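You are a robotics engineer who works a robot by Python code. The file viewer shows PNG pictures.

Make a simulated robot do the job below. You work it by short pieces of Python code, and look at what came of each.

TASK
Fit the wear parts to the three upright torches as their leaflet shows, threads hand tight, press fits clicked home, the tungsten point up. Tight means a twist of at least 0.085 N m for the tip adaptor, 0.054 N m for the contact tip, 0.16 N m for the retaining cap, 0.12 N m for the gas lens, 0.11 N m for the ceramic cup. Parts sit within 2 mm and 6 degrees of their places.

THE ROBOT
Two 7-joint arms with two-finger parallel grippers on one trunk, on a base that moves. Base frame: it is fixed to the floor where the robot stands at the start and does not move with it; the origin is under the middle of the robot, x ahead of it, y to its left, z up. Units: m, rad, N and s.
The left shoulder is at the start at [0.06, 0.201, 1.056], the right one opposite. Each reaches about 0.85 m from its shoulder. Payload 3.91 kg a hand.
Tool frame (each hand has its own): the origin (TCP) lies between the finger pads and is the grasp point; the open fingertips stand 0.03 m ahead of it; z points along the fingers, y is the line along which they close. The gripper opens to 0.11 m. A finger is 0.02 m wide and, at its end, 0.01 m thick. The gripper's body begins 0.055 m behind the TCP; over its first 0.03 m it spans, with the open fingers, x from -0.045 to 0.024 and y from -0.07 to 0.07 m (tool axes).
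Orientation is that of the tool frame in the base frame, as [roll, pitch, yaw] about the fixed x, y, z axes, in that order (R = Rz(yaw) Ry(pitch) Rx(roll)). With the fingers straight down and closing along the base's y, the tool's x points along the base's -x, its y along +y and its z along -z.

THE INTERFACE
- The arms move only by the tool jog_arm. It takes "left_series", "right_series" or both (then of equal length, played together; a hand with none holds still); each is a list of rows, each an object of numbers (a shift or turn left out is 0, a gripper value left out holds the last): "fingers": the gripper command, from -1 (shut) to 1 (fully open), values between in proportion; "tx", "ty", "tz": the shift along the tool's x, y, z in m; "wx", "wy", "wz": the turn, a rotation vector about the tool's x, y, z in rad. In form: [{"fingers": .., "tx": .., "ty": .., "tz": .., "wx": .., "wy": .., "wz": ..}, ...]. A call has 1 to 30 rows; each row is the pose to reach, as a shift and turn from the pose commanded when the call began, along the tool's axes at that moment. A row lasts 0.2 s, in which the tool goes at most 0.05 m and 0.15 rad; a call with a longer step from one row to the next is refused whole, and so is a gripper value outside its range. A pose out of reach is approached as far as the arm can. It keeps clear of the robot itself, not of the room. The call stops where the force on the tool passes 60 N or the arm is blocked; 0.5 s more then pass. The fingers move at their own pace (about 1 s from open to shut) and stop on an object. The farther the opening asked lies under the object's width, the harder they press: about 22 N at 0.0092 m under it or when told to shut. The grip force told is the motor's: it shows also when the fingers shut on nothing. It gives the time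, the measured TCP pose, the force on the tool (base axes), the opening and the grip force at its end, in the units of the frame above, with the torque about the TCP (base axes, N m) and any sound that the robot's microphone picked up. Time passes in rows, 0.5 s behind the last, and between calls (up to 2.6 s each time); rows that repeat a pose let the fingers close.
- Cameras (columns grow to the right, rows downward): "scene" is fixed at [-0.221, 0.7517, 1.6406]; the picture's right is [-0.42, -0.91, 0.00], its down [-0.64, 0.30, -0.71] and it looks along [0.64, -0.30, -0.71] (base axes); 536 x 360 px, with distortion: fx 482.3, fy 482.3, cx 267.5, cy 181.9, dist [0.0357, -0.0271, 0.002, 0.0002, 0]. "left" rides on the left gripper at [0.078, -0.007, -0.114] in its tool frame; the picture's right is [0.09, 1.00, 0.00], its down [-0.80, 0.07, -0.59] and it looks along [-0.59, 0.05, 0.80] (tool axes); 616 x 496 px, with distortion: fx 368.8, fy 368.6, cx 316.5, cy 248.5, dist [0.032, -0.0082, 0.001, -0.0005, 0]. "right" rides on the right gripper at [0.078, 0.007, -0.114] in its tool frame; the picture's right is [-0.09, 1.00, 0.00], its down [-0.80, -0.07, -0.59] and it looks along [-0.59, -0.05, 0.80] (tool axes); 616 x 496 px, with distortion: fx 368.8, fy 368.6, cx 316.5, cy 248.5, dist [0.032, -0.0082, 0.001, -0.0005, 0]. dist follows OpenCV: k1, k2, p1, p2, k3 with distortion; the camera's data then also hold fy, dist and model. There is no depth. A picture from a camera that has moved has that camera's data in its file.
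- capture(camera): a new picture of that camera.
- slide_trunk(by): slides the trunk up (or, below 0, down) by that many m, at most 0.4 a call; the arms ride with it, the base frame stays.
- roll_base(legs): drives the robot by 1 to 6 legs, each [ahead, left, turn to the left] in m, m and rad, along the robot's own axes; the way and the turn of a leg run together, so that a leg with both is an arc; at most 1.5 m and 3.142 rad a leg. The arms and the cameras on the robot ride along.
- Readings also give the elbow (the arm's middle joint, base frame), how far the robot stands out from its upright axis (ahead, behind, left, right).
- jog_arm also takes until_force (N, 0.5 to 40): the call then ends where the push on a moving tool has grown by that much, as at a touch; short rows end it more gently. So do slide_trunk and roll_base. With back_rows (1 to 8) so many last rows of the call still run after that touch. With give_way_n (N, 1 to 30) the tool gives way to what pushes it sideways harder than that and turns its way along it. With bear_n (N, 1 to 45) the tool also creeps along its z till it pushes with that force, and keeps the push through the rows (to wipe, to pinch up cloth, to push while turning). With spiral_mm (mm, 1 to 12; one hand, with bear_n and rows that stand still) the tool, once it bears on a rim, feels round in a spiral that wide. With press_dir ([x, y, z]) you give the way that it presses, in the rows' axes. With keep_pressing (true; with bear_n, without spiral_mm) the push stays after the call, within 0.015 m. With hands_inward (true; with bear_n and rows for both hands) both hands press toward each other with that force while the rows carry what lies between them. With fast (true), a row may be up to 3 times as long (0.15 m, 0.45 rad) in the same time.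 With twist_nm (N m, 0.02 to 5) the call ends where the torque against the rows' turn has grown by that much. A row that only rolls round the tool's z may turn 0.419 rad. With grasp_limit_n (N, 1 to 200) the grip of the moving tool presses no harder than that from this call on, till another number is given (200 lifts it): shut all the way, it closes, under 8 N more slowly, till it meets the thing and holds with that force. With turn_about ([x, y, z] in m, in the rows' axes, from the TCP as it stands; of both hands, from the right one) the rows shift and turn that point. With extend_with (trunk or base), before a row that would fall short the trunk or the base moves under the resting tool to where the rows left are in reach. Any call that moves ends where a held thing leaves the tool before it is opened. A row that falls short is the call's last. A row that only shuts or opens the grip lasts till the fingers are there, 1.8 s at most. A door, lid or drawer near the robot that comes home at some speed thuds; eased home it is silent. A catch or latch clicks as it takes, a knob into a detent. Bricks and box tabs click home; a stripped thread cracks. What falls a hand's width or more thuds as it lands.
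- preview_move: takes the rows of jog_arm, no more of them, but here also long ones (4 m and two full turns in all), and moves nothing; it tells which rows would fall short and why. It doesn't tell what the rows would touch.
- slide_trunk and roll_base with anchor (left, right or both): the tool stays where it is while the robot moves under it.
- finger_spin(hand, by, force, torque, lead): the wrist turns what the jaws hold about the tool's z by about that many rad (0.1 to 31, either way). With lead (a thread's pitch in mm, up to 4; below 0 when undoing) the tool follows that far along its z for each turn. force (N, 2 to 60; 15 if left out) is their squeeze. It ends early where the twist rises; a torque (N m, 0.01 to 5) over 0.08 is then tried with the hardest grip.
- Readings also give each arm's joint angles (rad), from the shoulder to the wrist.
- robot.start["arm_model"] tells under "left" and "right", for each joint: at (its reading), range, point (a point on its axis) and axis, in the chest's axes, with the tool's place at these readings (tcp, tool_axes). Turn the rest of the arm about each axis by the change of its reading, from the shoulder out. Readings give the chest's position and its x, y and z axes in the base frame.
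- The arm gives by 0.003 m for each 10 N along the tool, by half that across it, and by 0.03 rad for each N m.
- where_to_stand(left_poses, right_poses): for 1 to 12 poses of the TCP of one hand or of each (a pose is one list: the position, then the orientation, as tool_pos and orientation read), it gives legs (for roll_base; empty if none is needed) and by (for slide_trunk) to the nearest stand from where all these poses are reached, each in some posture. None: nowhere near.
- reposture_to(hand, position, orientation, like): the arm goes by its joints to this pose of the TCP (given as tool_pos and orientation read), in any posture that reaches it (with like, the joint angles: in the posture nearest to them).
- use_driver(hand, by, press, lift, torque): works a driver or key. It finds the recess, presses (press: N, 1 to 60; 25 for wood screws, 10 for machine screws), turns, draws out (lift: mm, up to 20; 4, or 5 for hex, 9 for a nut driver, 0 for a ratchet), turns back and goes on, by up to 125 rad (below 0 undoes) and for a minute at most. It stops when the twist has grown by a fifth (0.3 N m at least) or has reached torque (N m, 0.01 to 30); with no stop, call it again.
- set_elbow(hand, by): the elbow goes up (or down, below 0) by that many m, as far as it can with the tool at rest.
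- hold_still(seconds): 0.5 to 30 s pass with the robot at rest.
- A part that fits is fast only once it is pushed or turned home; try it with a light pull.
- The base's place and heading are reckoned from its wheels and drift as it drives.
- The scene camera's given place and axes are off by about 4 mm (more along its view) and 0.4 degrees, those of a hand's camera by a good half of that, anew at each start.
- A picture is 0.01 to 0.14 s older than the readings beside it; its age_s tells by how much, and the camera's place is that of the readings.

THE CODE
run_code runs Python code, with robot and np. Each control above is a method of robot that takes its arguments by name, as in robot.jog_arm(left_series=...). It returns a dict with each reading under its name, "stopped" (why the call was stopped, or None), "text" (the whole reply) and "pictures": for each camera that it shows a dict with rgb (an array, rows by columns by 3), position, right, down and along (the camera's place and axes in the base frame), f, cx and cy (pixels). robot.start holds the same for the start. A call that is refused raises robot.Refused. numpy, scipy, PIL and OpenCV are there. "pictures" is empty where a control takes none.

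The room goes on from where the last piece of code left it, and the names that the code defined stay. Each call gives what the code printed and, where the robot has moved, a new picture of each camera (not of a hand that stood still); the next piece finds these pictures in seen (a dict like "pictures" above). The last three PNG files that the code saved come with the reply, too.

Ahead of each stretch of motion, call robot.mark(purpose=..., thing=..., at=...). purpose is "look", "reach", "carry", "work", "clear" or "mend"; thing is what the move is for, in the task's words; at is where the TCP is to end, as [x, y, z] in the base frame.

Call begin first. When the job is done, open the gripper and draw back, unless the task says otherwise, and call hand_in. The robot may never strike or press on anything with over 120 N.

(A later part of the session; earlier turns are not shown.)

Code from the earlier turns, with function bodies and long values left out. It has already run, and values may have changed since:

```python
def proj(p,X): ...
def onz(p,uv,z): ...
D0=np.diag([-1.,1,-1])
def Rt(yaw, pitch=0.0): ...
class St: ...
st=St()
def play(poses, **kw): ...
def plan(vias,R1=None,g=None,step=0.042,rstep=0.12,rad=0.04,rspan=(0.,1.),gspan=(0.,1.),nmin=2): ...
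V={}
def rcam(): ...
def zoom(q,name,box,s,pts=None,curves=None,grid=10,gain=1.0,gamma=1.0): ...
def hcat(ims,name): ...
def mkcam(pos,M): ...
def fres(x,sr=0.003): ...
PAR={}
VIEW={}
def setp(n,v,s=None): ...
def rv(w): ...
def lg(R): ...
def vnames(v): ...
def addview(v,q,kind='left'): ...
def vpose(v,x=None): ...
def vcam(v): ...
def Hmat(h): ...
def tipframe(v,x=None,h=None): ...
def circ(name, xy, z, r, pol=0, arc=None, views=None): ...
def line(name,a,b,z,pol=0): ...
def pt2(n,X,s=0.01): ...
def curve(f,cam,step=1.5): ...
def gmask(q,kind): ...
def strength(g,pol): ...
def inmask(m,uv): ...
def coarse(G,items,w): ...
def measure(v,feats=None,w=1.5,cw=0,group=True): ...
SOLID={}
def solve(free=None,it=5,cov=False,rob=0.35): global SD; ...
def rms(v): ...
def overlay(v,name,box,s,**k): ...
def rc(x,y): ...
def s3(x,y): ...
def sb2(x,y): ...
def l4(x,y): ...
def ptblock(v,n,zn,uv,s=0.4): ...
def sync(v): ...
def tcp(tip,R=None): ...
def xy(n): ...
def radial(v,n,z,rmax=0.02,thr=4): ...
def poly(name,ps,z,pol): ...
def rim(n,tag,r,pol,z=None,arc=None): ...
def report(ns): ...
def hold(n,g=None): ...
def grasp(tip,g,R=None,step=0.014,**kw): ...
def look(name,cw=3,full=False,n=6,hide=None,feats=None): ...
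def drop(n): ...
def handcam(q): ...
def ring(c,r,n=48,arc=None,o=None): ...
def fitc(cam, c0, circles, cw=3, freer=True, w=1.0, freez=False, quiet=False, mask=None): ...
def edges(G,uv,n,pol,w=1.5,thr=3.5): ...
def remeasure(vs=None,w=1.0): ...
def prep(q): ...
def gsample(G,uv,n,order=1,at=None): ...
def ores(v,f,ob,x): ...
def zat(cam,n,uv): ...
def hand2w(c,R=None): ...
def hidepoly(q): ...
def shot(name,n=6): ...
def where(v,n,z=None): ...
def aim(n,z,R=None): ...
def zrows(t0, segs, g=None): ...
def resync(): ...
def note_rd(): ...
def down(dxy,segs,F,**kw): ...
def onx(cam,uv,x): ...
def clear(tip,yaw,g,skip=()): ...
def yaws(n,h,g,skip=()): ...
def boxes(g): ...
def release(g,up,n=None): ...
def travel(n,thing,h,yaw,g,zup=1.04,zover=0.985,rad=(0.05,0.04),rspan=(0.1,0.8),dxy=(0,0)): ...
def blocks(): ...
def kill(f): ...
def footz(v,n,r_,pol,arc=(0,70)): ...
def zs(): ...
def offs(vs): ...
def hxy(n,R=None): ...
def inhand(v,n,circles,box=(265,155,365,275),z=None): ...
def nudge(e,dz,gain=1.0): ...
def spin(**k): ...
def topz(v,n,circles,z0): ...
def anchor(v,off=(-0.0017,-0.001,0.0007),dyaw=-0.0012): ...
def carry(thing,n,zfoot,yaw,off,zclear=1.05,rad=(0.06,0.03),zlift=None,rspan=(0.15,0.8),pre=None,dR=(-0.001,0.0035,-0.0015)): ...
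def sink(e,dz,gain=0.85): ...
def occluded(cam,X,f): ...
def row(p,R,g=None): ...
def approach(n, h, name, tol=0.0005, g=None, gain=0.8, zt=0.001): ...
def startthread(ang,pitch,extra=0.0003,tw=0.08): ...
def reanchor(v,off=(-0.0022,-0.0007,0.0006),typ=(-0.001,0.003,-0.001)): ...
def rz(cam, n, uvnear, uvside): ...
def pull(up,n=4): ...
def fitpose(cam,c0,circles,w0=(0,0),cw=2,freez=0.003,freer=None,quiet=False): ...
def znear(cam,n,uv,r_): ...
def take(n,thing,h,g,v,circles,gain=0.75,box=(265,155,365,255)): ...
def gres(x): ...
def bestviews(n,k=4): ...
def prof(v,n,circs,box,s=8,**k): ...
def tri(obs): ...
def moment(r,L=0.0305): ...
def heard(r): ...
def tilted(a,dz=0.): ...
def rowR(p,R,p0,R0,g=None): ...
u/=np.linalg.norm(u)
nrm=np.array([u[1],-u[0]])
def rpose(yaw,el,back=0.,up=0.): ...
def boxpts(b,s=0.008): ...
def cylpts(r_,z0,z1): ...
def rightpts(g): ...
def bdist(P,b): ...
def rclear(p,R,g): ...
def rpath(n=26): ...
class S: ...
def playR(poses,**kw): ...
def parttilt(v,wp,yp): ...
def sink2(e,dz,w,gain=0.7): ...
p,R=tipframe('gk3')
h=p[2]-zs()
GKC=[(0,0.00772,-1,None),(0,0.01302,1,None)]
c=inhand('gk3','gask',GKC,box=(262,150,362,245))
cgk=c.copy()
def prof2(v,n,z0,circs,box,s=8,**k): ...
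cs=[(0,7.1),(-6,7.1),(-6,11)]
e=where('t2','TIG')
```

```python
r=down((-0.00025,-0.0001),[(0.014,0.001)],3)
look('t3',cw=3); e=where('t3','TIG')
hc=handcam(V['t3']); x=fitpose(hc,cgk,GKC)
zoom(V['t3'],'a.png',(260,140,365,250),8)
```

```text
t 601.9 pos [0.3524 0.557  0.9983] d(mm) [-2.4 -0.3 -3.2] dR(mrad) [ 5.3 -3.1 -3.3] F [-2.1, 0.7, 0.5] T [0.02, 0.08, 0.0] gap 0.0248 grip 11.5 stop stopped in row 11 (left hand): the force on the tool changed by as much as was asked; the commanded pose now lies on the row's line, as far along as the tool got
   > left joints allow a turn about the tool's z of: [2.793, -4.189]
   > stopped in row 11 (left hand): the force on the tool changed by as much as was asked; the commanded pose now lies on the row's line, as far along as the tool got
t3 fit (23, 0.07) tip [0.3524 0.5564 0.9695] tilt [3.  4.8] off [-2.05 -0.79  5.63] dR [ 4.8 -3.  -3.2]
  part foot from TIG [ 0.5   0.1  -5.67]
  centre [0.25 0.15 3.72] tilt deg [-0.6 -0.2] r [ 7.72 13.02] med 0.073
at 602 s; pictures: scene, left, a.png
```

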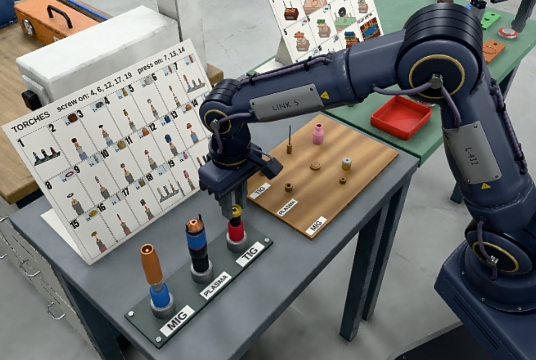

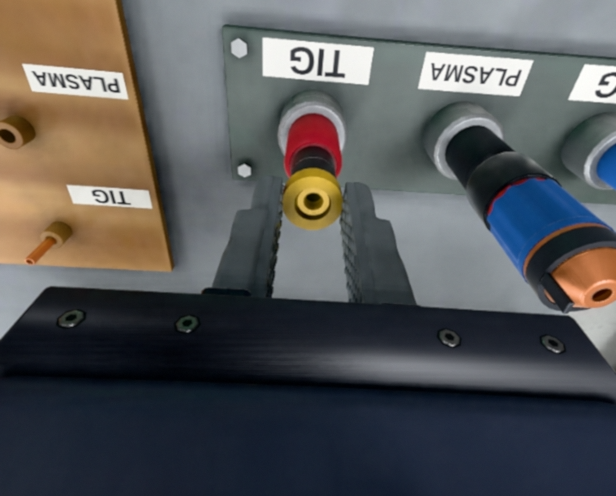

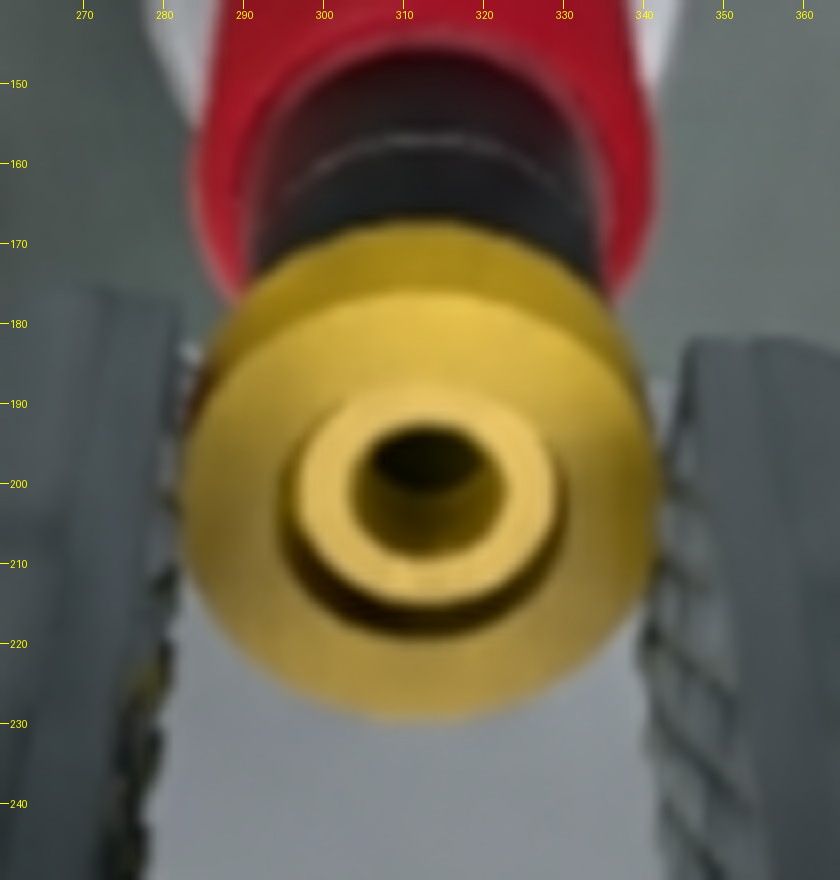

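```python
LC=onz(vcam('t1'),(85,284),0.862); print('leaflet corner',LC,onz(vcam('t1'),(200,289),0.862))
yaws('collet',0.030,0.024)
assert (LC[:2]-xy('collet'))@nrm>0.05 or (LC[:2]-xy('collet'))@u>0.08
release(0.034,0.03,'gasket')
st.off=np.array([-2.8,-0.8,2.8])*1e-3
r=travel('collet','collet',0.050,15,0.022,zup=1.0,zover=0.975,rad=(0.02,0.03))
look('co1',cw=7); print(tipframe('co1')[0]-np.r_[xy('collet'),PAR['collet.z']])
hcat([overlay('co1',None,(0,0,616,330),1.8,grid=50),overlay('co1',None,(275,135,350,225),6.6)],'a.png')
```

```text
leaflet corner [0.5923 0.4432 0.862 ] [0.5489 0.5395 0.862 ]
collet [(-120, 28.6, 'tung'), (-105, 38.6, 'tung'), (-90, 49.6, 'tung'), (-75, 56.1, 'tung'), (-60, 56.7, 'tung'), (-45, 51.4, 'tung'), (-30, 41.2, 'tung'), (-15, 29.7, 'tung'), (0, 30.7, 'tung'), (15, 35.4, 'tung'), (30, 35.9, 'tung'), (45, 33.6, 'tung'), (60, 41.5, 'tung'), (75, 56.4, 'tung'), (90, 68.6, 'tung'), (105, 75.5, 'tung'), (120, 76.1, 'tung')]
t 602.7 pos [0.3532 0.5567 0.9979] d(mm) [-1.3 -0.5  6.1] dR(mrad) [ 4.9 -2.2 -3.3] F [-0.5, -0.1, -0.6] T [0.0, 0.01, 0.01] gap 0.0341 grip 0.1 stop None
   > left joints allow a turn about the tool's z of: [2.793, -4.189]
t 605.5 pos [0.5161 0.4243 0.9503] d(mm) [-3.4 -2.2  6.6] dR(mrad) [ 7.2 -5.3 -0.2] F [0.3, -0.5, 0.4] T [-0.01, 0.03, -0.01] gap 0.0222 grip 0.5 stop None
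   > left joints allow a turn about the tool's z of: [3.142, -3.665]
co1 fit (8, 0.08) tip [0.5159 0.4243 0.9216] tilt [4.7 8.4] off [-3.64 -2.21  5.89] dR [ 8.4 -4.7 -0.7]
[-0.0008 -0.0014  0.0128]
at 606 s; pictures: scene, left, a.png
```

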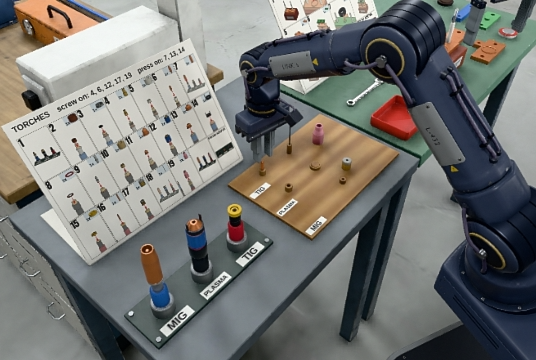

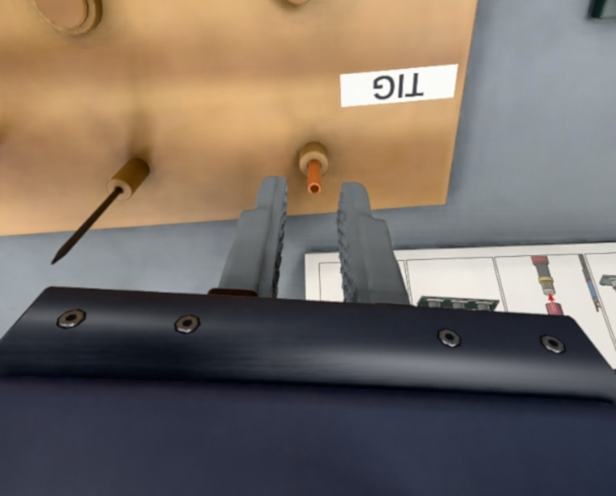

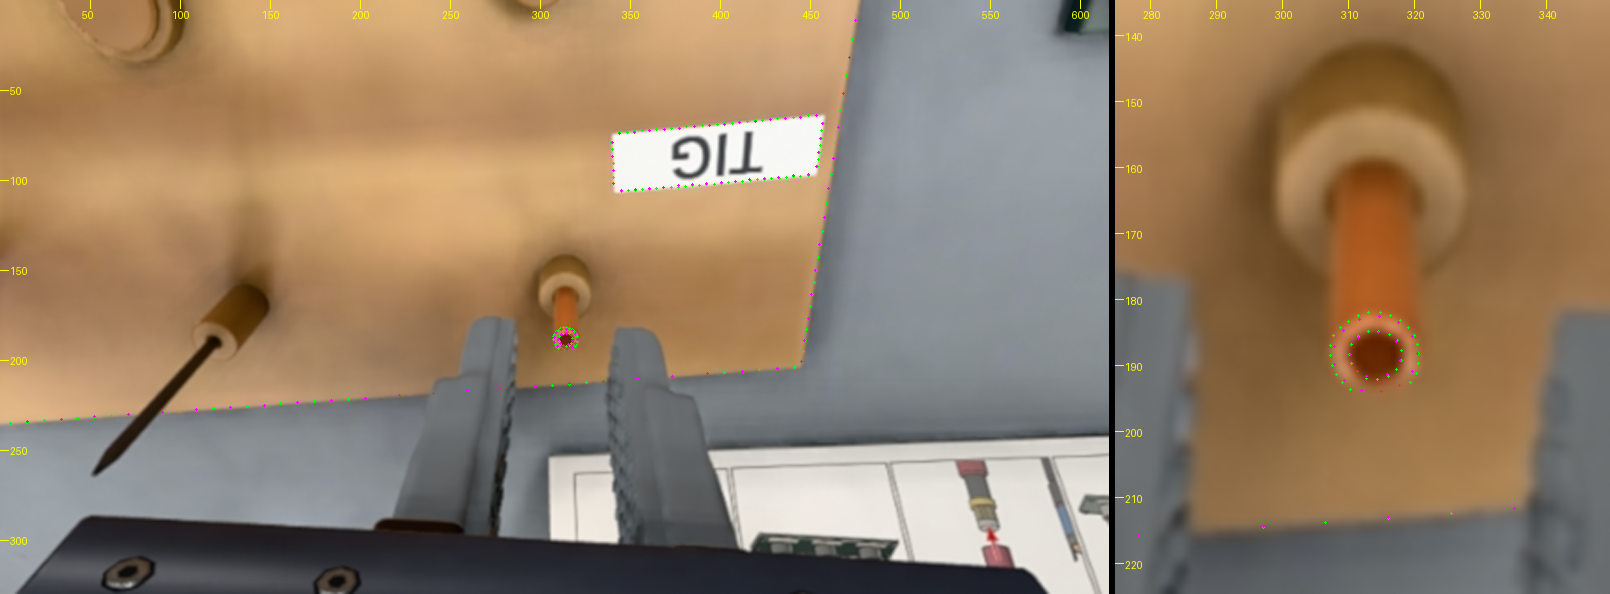

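```python
def multi(vs,c0,circles,cw=2):
    obs=[]; rs_=[]
    for v in vs:
        cam=vcam(v); c,rs=fitc(cam,c0,circles,cw=cw,quiet=True); obs.append((v,proj(cam,c)[0])); rs_.append(np.round(rs*1e3,2))
    X,res=tri(obs); print('  ',np.round(X*1e3,2),'h',round((X[2]-zs())*1e3,2),res,rs_); return X
vs=['co1','cp1','cp1g','t1','t3']
Xs=multi(vs,[*xy('collet'),zs()+0.0115],[(0,0.0072,1,(-70,70))])
Xs=multi(vs,Xs,[(0,0.0072,1,(-70,70))])
Xt=multi(vs[:3],[*xy('collet'),PAR['collet.z']],[(0,0.00179,-1,None),(0,0.00296,1,None)])
ims=[]
for v in vs[:4]:
    cam=vcam(v); uv=proj(cam,(Xs+Xt)/2)[0]
    cs=[proj(cam,ring(X,r_,60,None,cam['position'])[0]) for X,r_ in ((Xs,0.0072),(Xs,0.0035),(Xt,0.00296),(np.r_[Xs[:2],zs()],0.0072))]
    ims.append(zoom(VIEW[v]['q'],None,(uv[0]-32,uv[1]-38,uv[0]+32,uv[1]+30),7,curves=cs))
hcat(ims,'a.png')
```

```text
[516.9  425.7  882.13] h 12.91 [array([ 0. , -0.1]), array([-0.2, -0.2]), array([-0. , -0.1]), array([0.1, 0.2]), array([-0. ,  0.1])] [array([7.62]), array([7.62]), array([7.44]), array([7.1]), array([7.1])]
   [516.91 425.7  882.14] h 12.92 [array([ 0. , -0.1]), array([-0.2, -0.2]), array([-0.1, -0.1]), array([0.1, 0.2]), array([-0. ,  0.1])] [array([7.58]), array([7.57]), array([7.38]), array([7.06]), array([7.07])]
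   [516.69 425.7  908.86] h 39.63 [array([0., 0.]), array([-0., -0.]), array([0., 0.])] [array([1.88, 3.18]), array([1.8 , 3.15]), array([1.87, 3.1 ])]
at 606 s; pictures: a.png
```

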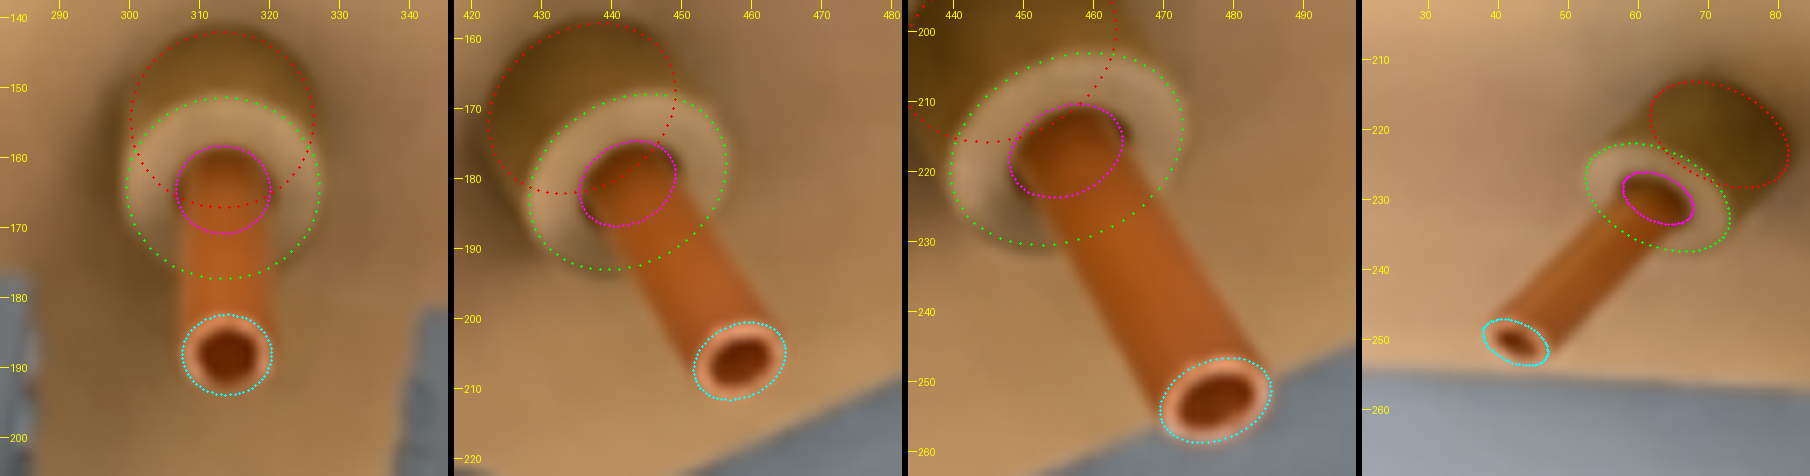

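```python
robot.mark(purpose='reach',thing='collet',at=tcp([*xy('collet'),zs()+0.0288]).tolist())
st.off+=np.array([0.0005,0.0008,-0.0003])
e=approach('collet',0.0288,'co2',g=0.0005,tol=0.0006,zt=0.001,gain=0.7)
drop('collet'); look('co3',cw=3); p,R=tipframe('co3'); h=p[2]-zs(); print('tip over tray',h)
COC=[(0,0.00182,-1,None),(0,0.0031,1,None)]
c=inhand('co3','collet',COC,box=(280,145,345,230)); cco=c.copy()
cw_,_=fitc(vcam('co3'),[*xy('collet'),PAR['collet.z']],COC)
```

```text
t 606.9 pos [0.5172 0.4253 0.9271] d(mm) [-2.7 -1.6  6.7] dR(mrad) [ 7.2 -5.3 -0.2] F [0.0, 0.2, -0.3] T [0.03, -0.02, 0.01] gap 0.0222 grip 0.0 stop None
   > left joints allow a turn about the tool's z of: [3.316, -3.665]
co2 fit (8, 0.088) tip [0.5168 0.4247 0.8982] tilt [3.5 7.9] off [-3.03 -2.25  5.76] dR [ 7.9 -3.5 -0.8]
  off by [ 0.1  -0.83  0.16]
t 608.0 pos [0.5174 0.4265 0.9265] d(mm) [-2.4 -1.   6.2] dR(mrad) [ 7.2 -5.3 -0.2] F [0.5, -0.8, -0.1] T [-0.01, 0.0, -0.02] gap 0.0056 grip 22.0 stop None
   > left joints allow a turn about the tool's z of: [3.316, -3.665]
co3 fit (6, 0.086) tip [0.5171 0.4258 0.8982] tilt [3.7 7.8] off [-2.73 -1.7   5.94] dR [ 7.8 -3.7 -1.1]
tip over tray 0.02902866317156938
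  expected [-0.34  0.07 10.59]
  circle at [ 0.38  0.02 10.59] r [1.9  3.35] n [14, 6] med mm 0.102
  circle at [517.44 425.86 908.83] r [1.87 3.31] n [14, 7] med mm 0.114
at 608 s; pictures: scene, left, a.png
```

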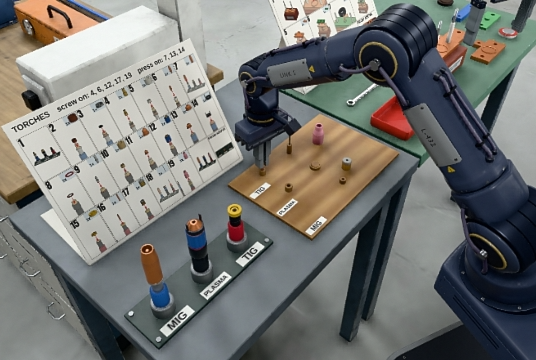

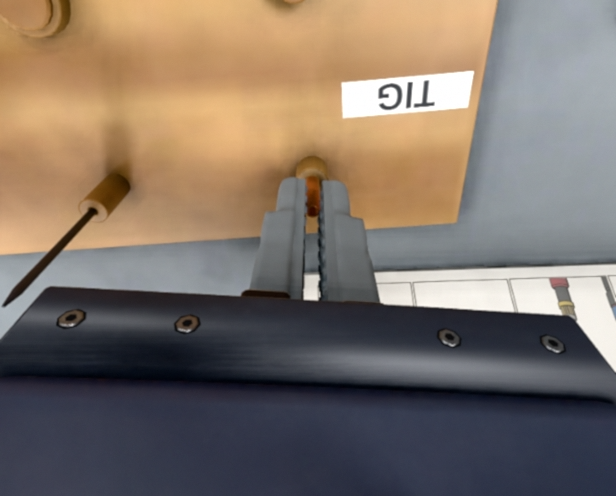

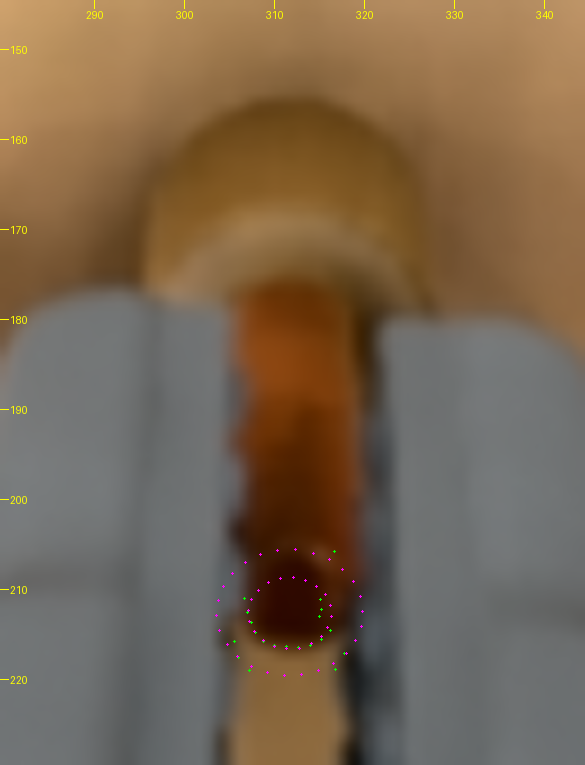

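```python
p,R=tipframe('co3'); foot=D0@R.T@(np.array([0.5169,0.4257,zs()+0.001])-p); print('foot in hand',np.round(foot*1e3,2))
foot[1]=0.00005
st.held=(foot,[(0,0.0386,0.003)]); GKTOP=PAR['TIG.z']-0.0058+0.0078
r=carry('collet','TIG',PAR['TIG.z']+0.010,24,(-2.3,-0.8,5.0),zclear=1.03,zlift=1.0,rad=(0.04,0.03),pre=[st.p+[0,0,0.016]],dR=(0.005,-0.004,-0.002)) if False else None
st.off=np.array([-2.4,-0.9,4.8])*1e-3; st.dR=np.array([0.005,-0.004,-0.002]); Rl=Rt(24); t=aim('TIG',PAR['TIG.z']+0.010,Rl)
robot.mark(purpose='carry',thing='collet',at=t.tolist())
p0=st.p.copy(); up=[(p0+[0,0,z],st.R,None) for z in (0.004,0.011,0.021)]
st.p=up[-1][0]; a=st.p.copy(); a[2]=t[2]+0.02; b=t+[0,0,0.03]
ps=plan([a,b,t],Rl,rad=(0.06,0.025),rspan=(0.1,0.8)); st.p=p0
r=play(up+ps)
look('t4',cw=4); e=where('t4','TIG')
hc=handcam(V['t4']); cs=[proj(hc,ring(X,r_,60,None,hc['position'])[0]) for X,r_ in ((foot,0.003),(np.array([-0.0004,0,0.0106]),0.003))]
hcat([overlay('t4',None,(0,0,616,330),1.8,grid=50),zoom(V['t4'],None,(275,125,350,225),6,curves=cs)],'a.png')
```

```text
foot in hand [ -0.35  -0.24 -28.03]
t 611.1 pos [0.3546 0.5552 1.0383] d(mm) [ 0.2 -2.   5.2] dR(mrad) [ 5.5  1.4 -3.3] F [0.2, -0.9, 0.7] T [0.03, 0.01, -0.01] gap 0.0056 grip 21.8 stop None
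   > left joints allow a turn about the tool's z of: [2.793, -4.189]
t4 fit (23, 0.078) tip [0.3532 0.555  1.0096] tilt [0.1 6.6] off [-1.19 -2.2   4.58] dR [ 6.6 -0.1 -2.8]
  part foot from TIG [ 1.1  -1.25  9.78]
at 611 s; pictures: scene, left, a.png
```

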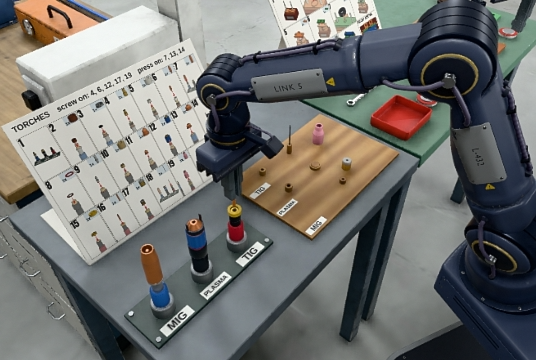

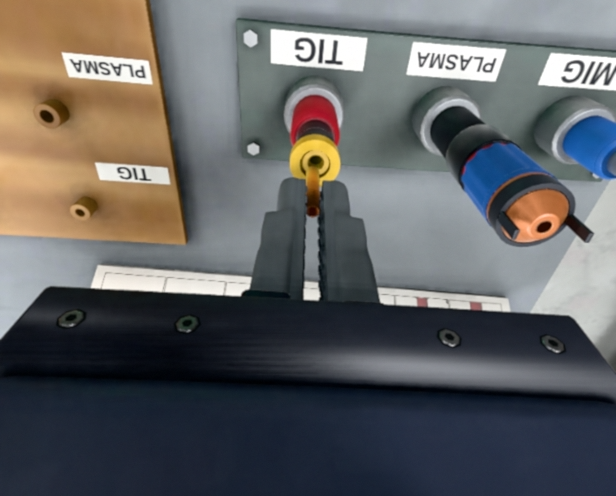

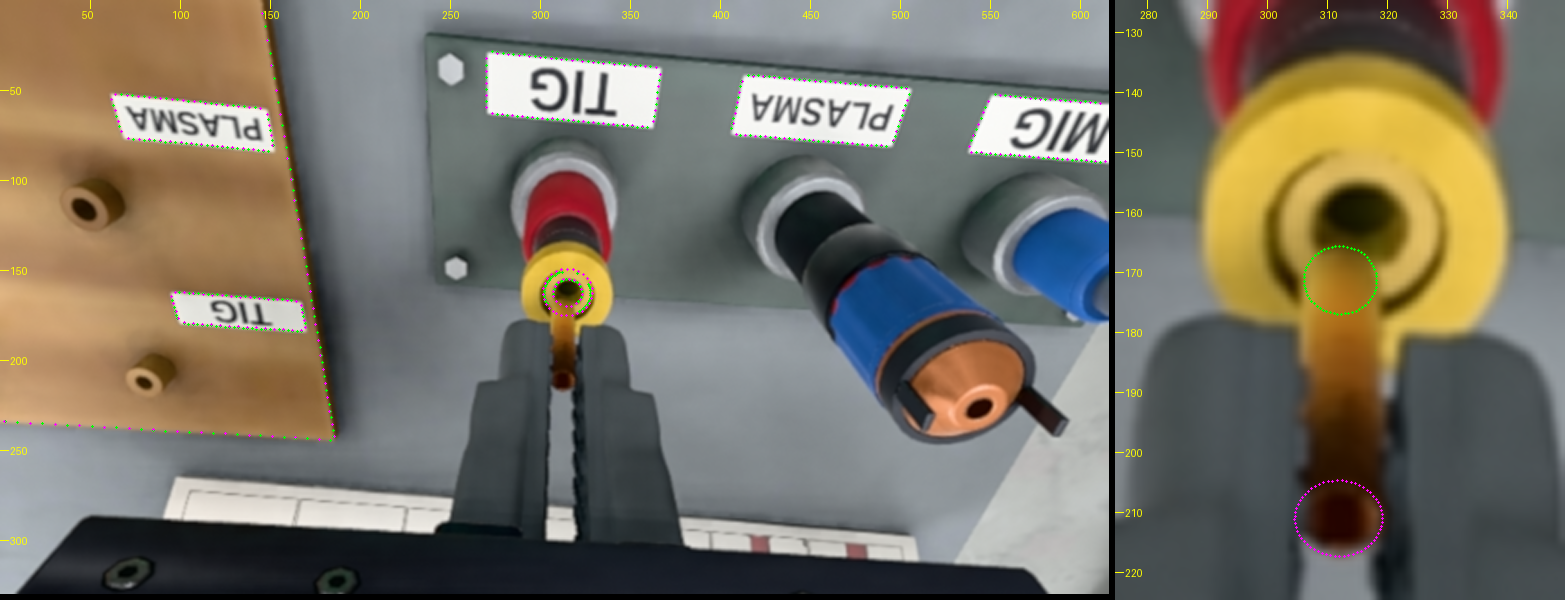

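```python
st.held=(foot+[0,0,0.0012],st.held[1]); foot=st.held[0]
r=sink(e,0.0085,0.7)
look('t5',cw=3); e=where('t5','TIG')
hc=handcam(V['t5']); cs=[proj(hc,ring(X,r_,60,None,hc['position'])[0]) for X,r_ in ((foot,0.003),)]
zoom(V['t5'],'a.png',(275,125,350,225),8,curves=cs)
```

```text
t 612.2 pos [0.3521 0.5562 1.0302] d(mm) [-1.5 -1.9  5.6] dR(mrad) [ 5.5  1.4 -3.3] F [0.6, -0.2, -1.0] T [-0.01, -0.01, 0.0] gap 0.0056 grip 21.5 stop None
   > left joints allow a turn about the tool's z of: [2.793, -4.189]
t5 fit (23, 0.075) tip [0.3512 0.5564 1.0016] tilt [-0.4  5.4] off [-2.42 -1.67  5.09] dR [ 5.4  0.4 -2.7]
  part foot from TIG [-0.91  0.11  2.99]
at 612 s; pictures: scene, left, a.png
```

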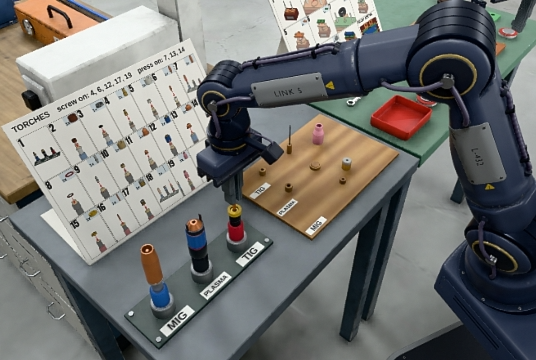

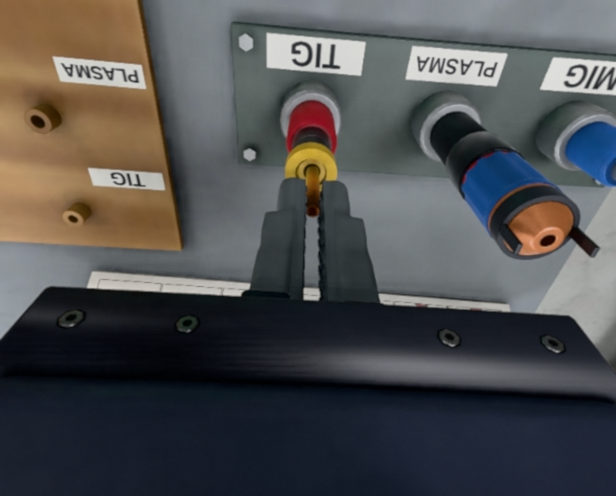

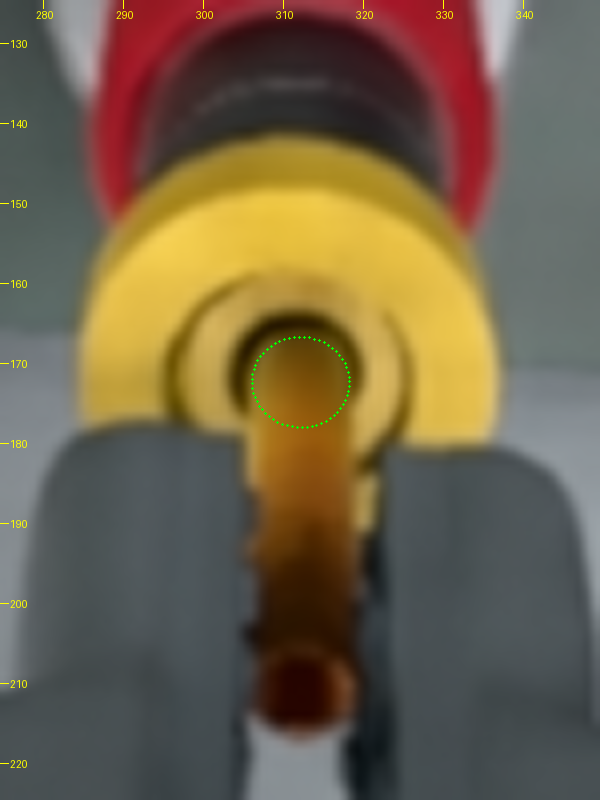

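```python
r=down((0.0006,-0.0002),[(0.010,0.001),(0.0155,0.0014)],2.5)
look('t6',cw=3); e=where('t6','TIG'); print('tips over gasket',tipframe('t6')[0][2]-GKTOP)
zoom(V['t6'],'a.png',(270,135,355,235),8)
```

```text
t 617.1 pos [0.3528 0.5562 1.0082] d(mm) [ -0.8  -1.9 -16.4] dR(mrad) [ 4.7  3.2 -3.3] F [-0.7, -0.8, 0.6] T [0.0, 0.08, 0.01] gap 0.0056 grip 21.8 stop stopped in row 22 (left hand): the force on the tool changed by as much as was asked; the commanded pose now lies on the row's line, as far along as the tool got
   > left joints allow a turn about the tool's z of: [2.793, -4.189]
   > stopped in row 22 (left hand): the force on the tool changed by as much as was asked; the commanded pose now lies on the row's line, as far along as the tool got
t6 fit (21, 0.071) tip [0.3523 0.5567 0.9791] tilt [-3.1  3.9] off [-1.93 -1.18  4.58] dR [ 3.9  3.1 -2.8]
  part foot from TIG [  0.1    0.37 -19.52]
tips over gasket 0.00530560170696448
at 617 s; pictures: scene, left, a.png
```

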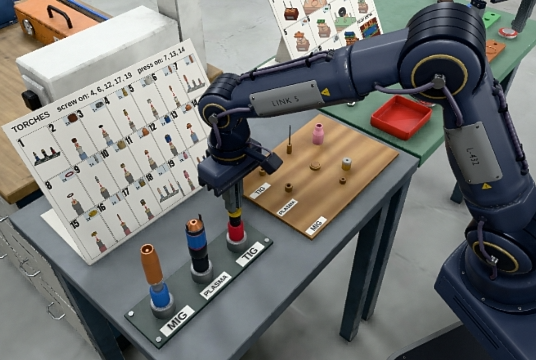

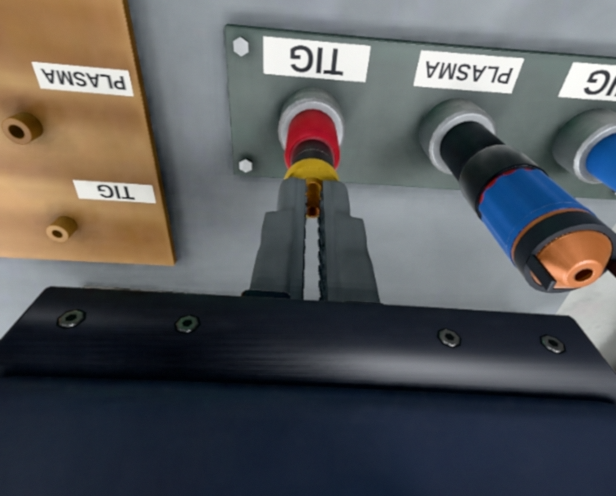

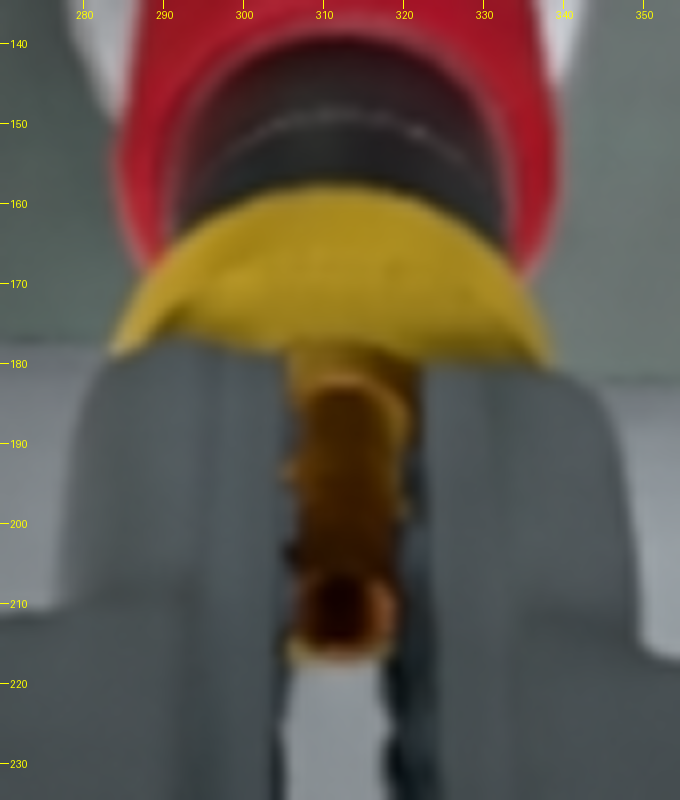

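```python
release(0.018,0.03,'collet')
look('t7',cw=3); z,cam=topz('t7','TIG',COC,0.9897); COTOP=z
zg,cam2=topz('t7','TIG',[(0,0.00772,-1,(-60,60)),(0,0.01302,1,(-50,50))],GKTOP)
zoom(cam,'b.png',(270,135,355,235),8,curves=cam['dbg'])
SOLID['TIG']=lambda:(*xy('TIG'),[(0.87,0.895,0.023),(0.895,0.935,0.016),(0.935,0.974,0.013),(0.974,0.99,0.004)])
print(clear([*xy('lens'),zs()+0.004],20,0.038,('lens',)))
st.off=np.array([-2.8,-1.0,3.0])*1e-3
r=travel('lens','gas lens',0.035,20,0.036,zup=1.025,zover=0.98,rad=(0.025,0.04))
look('le1',cw=7); print(tipframe('le1')[0]-np.r_[xy('lens'),zs()])
hcat([overlay('le1',None,(0,0,616,330),1.8,grid=50),overlay('le1',None,(275,135,350,225),6.6)],'a.png')
```

```text
t 618.0 pos [0.3526 0.5571 1.0075] d(mm) [-1.6 -0.8  4.9] dR(mrad) [ 7.4 -5.4 -2.3] F [-0.1, 0.5, -0.6] T [-0.01, -0.02, 0.01] gap 0.0184 grip 0.0 stop None
   > left joints allow a turn about the tool's z of: [2.793, -4.189]
t7 fit (23, 0.082) tip [0.3519 0.5564 0.9789] tilt [6.3 6.8] off [-2.31 -1.47  4.3 ] dR [ 6.8 -6.3 -2.5]
  circle at [351.96 556.74 989.7 ] r [1.91 3.15] n [20, 17] med mm 0.081
  top at 0.99029 side miss mm [-0.11  0.2 ]
  circle at [348.55 554.26 973.83] r [ 7.56 12.58] n [5, 20] med mm 0.07
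  top at 0.96642 side miss mm [ 0.16 -0.31]
(62.2, 'cup')
t 622.0 pos [0.4531 0.2386 0.9338] d(mm) [-2.5 -2.8  5.3] dR(mrad) [ 5.9  0.  -3.5] F [-0.7, -0.3, -0.3] T [0.01, 0.01, 0.03] gap 0.0365 grip 0.1 stop None
   > left joints allow a turn about the tool's z of: [4.014, -3.491]
le1 fit (6, 0.082) tip [0.453  0.2394 0.9048] tilt [1.6 5. ] off [-2.61 -1.94  4.28] dR [ 5.  -1.6 -3.1]
[ 0.0002 -0.0009  0.0356]
at 622 s; pictures: scene, left, b.png, a.png
```

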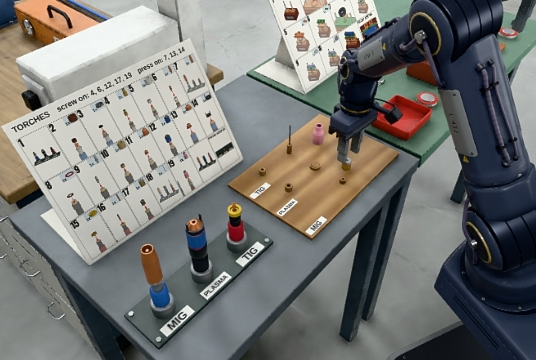

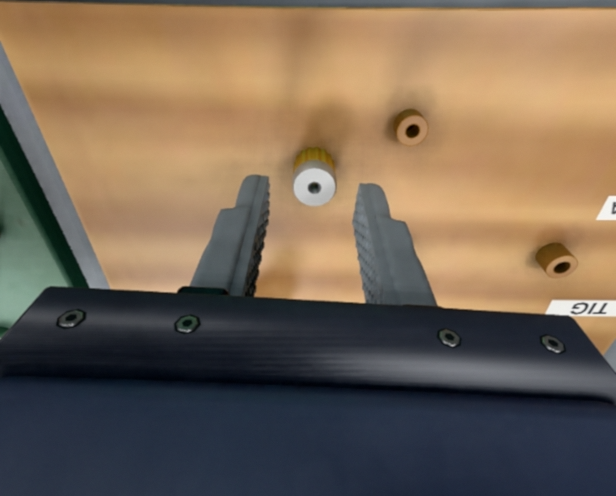

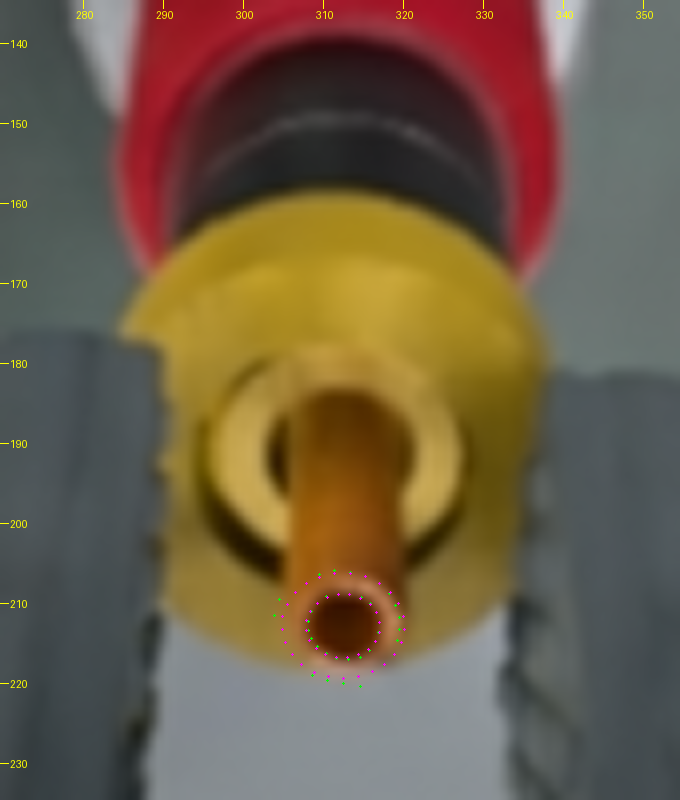

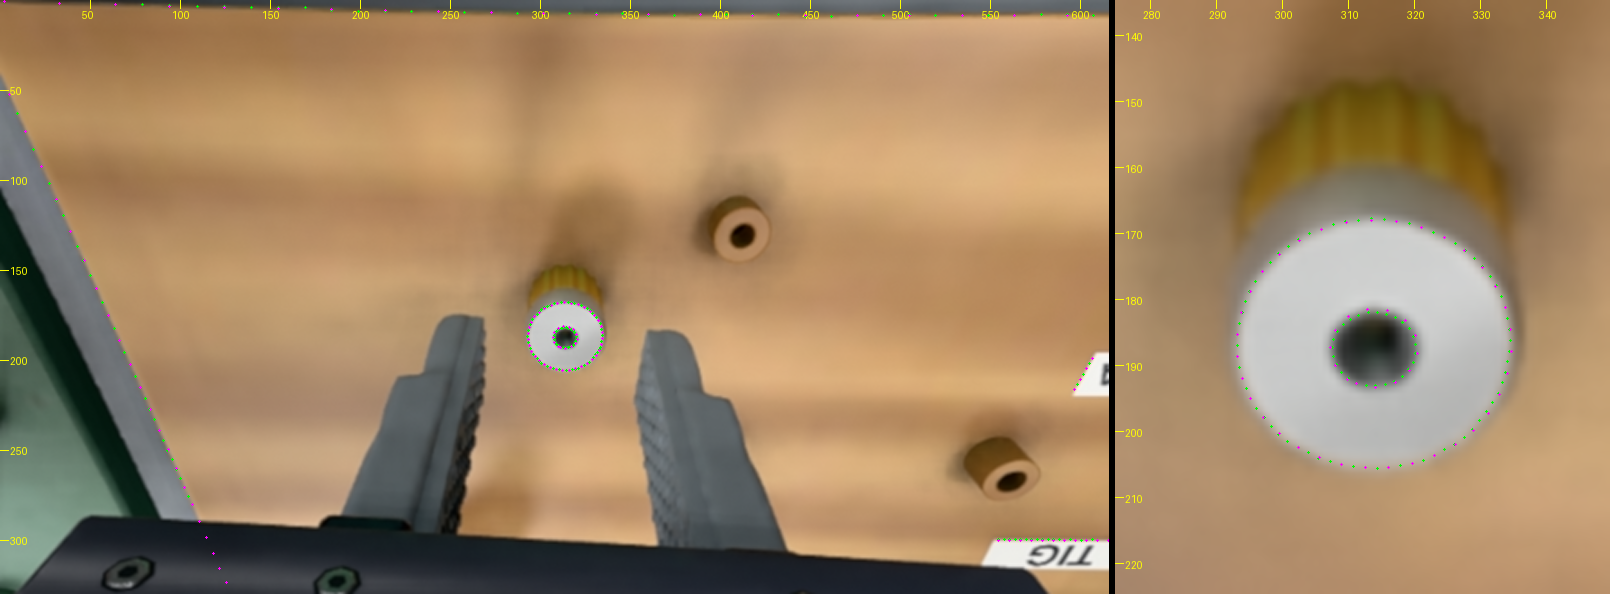

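```python
X=onz(vcam('le1'),(412,130),zs()+0.008); p,R=tipframe('le1'); sx=D0@R.T@(X-p); print('empty stand in hand frame',np.round(sx*1e3,1)); assert abs(sx[1])>0.04
st.off+=np.array([0.0,0.0005,0])
c,h=take('lens','gas lens',0.0045,0.009,'le1',[(0,0.00304,-1,None),(0,0.00959,1,None)],box=(268,150,358,255))
cle=c.copy(); LEC=[(0,0.00304,-1,None),(0,0.00959,1,None)]
p,R=tipframe('le1g'); w_pick=lg(R@Rt(20).T); print(w_pick)
```

```text
empty stand in hand frame [-24.7  44.3 -27.7]
t 624.1 pos [0.4538 0.2423 0.9016] d(mm) [-1.7  0.4  4.2] dR(mrad) [ 0.9 -7.1 -3.5] F [-0.7, 0.1, 0.4] T [0.0, 0.03, 0.02] gap 0.0202 grip 22.1 stop None
   > left joints allow a turn about the tool's z of: [4.014, -3.491]
le1g fit (2, 0.324) tip [0.4532 0.2418 0.8733] tilt [6.7 1.2] off [-2.3  -0.15  3.82] dR [ 1.2 -6.7 -1. ]
tip over tray 0.004041905697834358
  circle at [452.82 240.35 893.01] r [2.89 9.58] n [23, 72] med mm 0.053
  expected [-0.73 -1.21 19.75]
  circle at [-0.63  0.1  19.75] r [2.96 9.6 ] n [23, 71] med mm 0.04
[ 0.0012 -0.0067 -0.001 ]
at 624 s; pictures: scene, left, a.png
```

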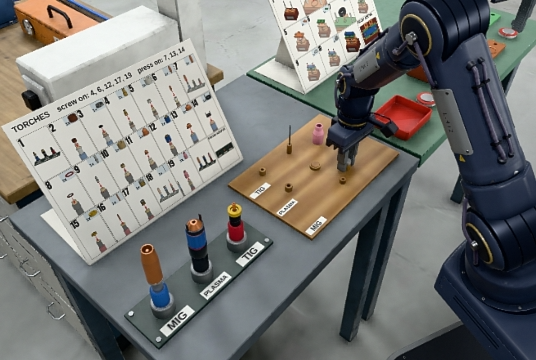

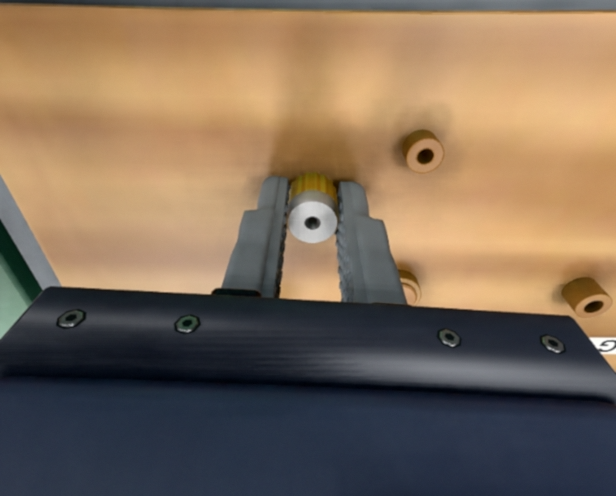

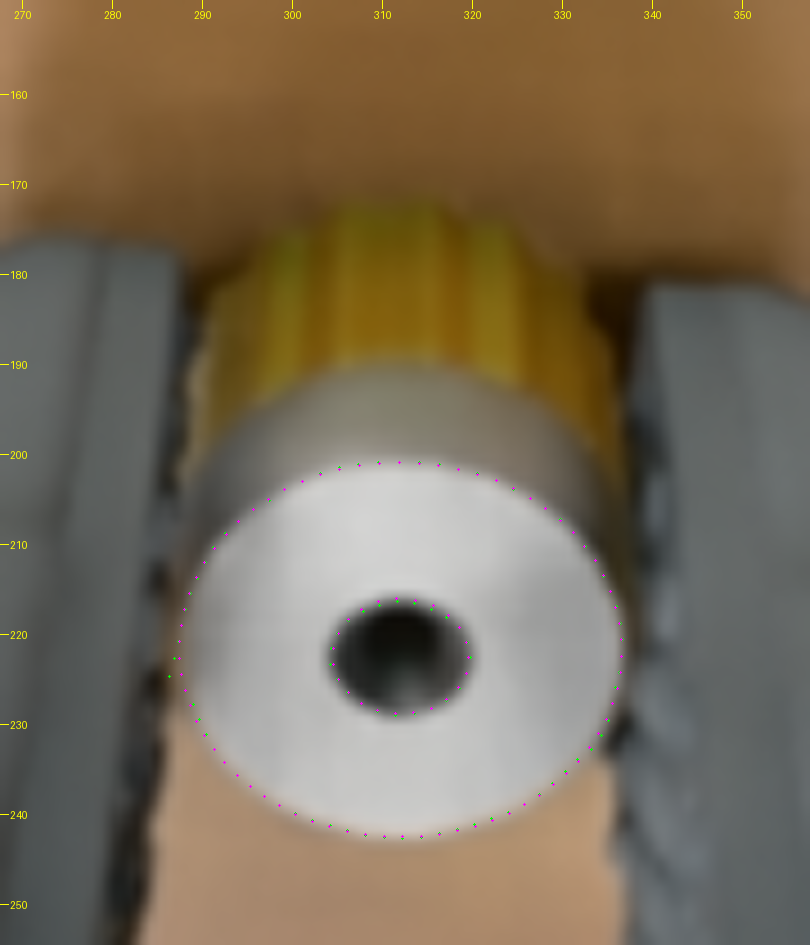

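```python
st.held=(np.array([c[0],c[1],-h]),[(0,0.024,0.0103)])
r=carry('gas lens','TIG',0.990+0.008,24,(-2.1,-1.2,4.8),zclear=1.025,zlift=1.01,dR=(0.005,-0.003,-0.002))
look('t8',cw=4); e=where('t8','TIG'); print('foot over collet',e[2]+PAR['TIG.z']-0.990); w=parttilt('t8',w_pick,20)
fitc(handcam(V['t8']),cle,LEC)
hcat([overlay('t8',None,(0,0,616,330),1.8,grid=50),zoom(V['t8'],None,(270,125,355,250),4.8)],'a.png')
```

```text
t 628.1 pos [0.351  0.558  1.0311] d(mm) [-3.5  0.3  5.9] dR(mrad) [ 6.6 -3.6 -6.3] F [0.4, -0.5, 0.2] T [-0.01, -0.01, 0.0] gap 0.0202 grip 21.8 stop None
   > left joints allow a turn about the tool's z of: [2.793, -4.189]
t8 fit (23, 0.081) tip [0.3501 0.5577 1.0027] tilt [4.6 6.7] off [-4.32 -0.04  5.46] dR [ 6.7 -4.6 -5.6]
  part foot from TIG [-2.22  1.17 26.83]
foot over collet 0.008661589034128392
  part tilt mrad (about x, y) [5.  1.9]
  circle at [-0.64  0.09 19.75] r [2.95 9.59] n [23, 72] med mm 0.043
at 628 s; pictures: scene, left, a.png
```

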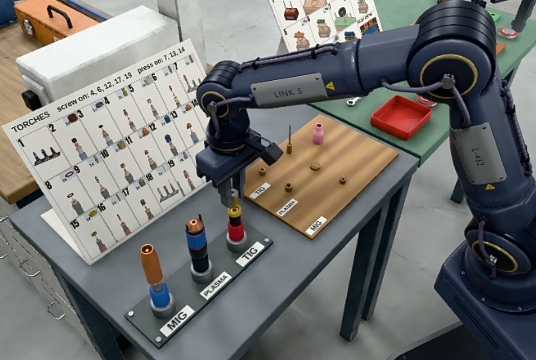

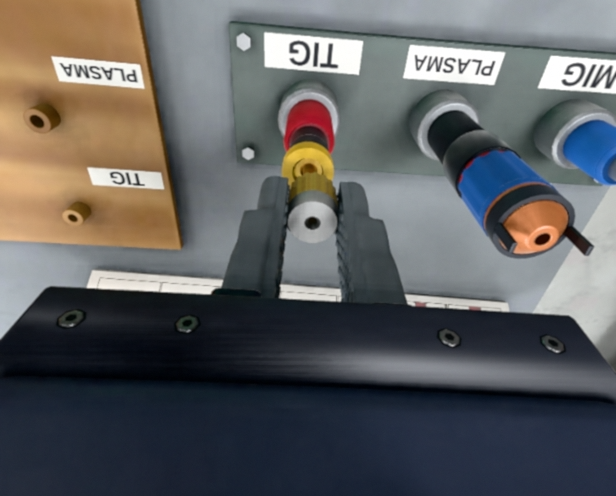

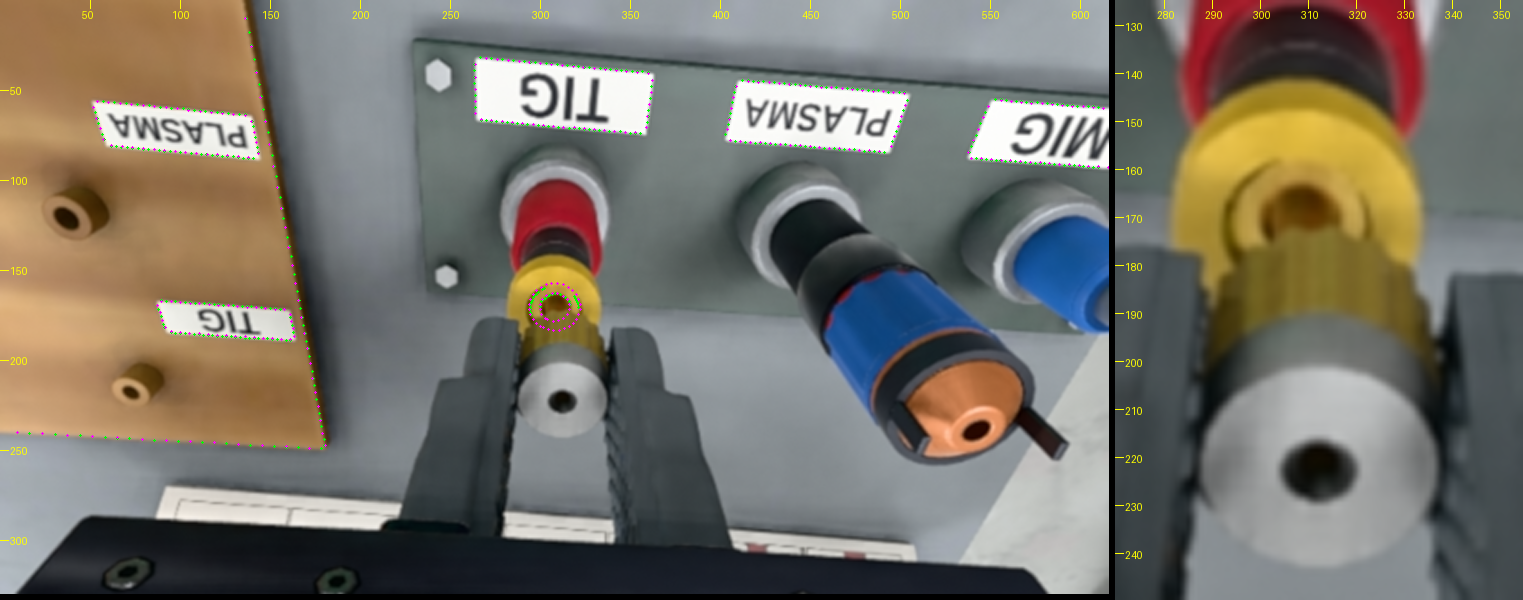

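```python
r=sink(e,0.0062,0.45)
look('t9',cw=3); e=where('t9','TIG'); print('foot over collet',e[2]+PAR['TIG.z']-0.990)
```

```text
t 629.1 pos [0.3527 0.5562 1.0251] d(mm) [-2.8 -1.   6.1] dR(mrad) [ 6.6 -3.6 -6.3] F [0.5, 0.0, -0.5] T [0.0, 0.01, -0.05] gap 0.0202 grip 21.5 stop None
   > left joints allow a turn about the tool's z of: [2.793, -4.189]
t9 fit (23, 0.077) tip [0.3528 0.5564 0.9961] tilt [3.7 5.5] off [-2.64 -0.8   5.09] dR [ 5.5 -3.7 -5.6]
  part foot from TIG [ 0.46 -0.13 20.26]
foot over collet 0.0020900530679736073
at 629 s; pictures: scene, left
```

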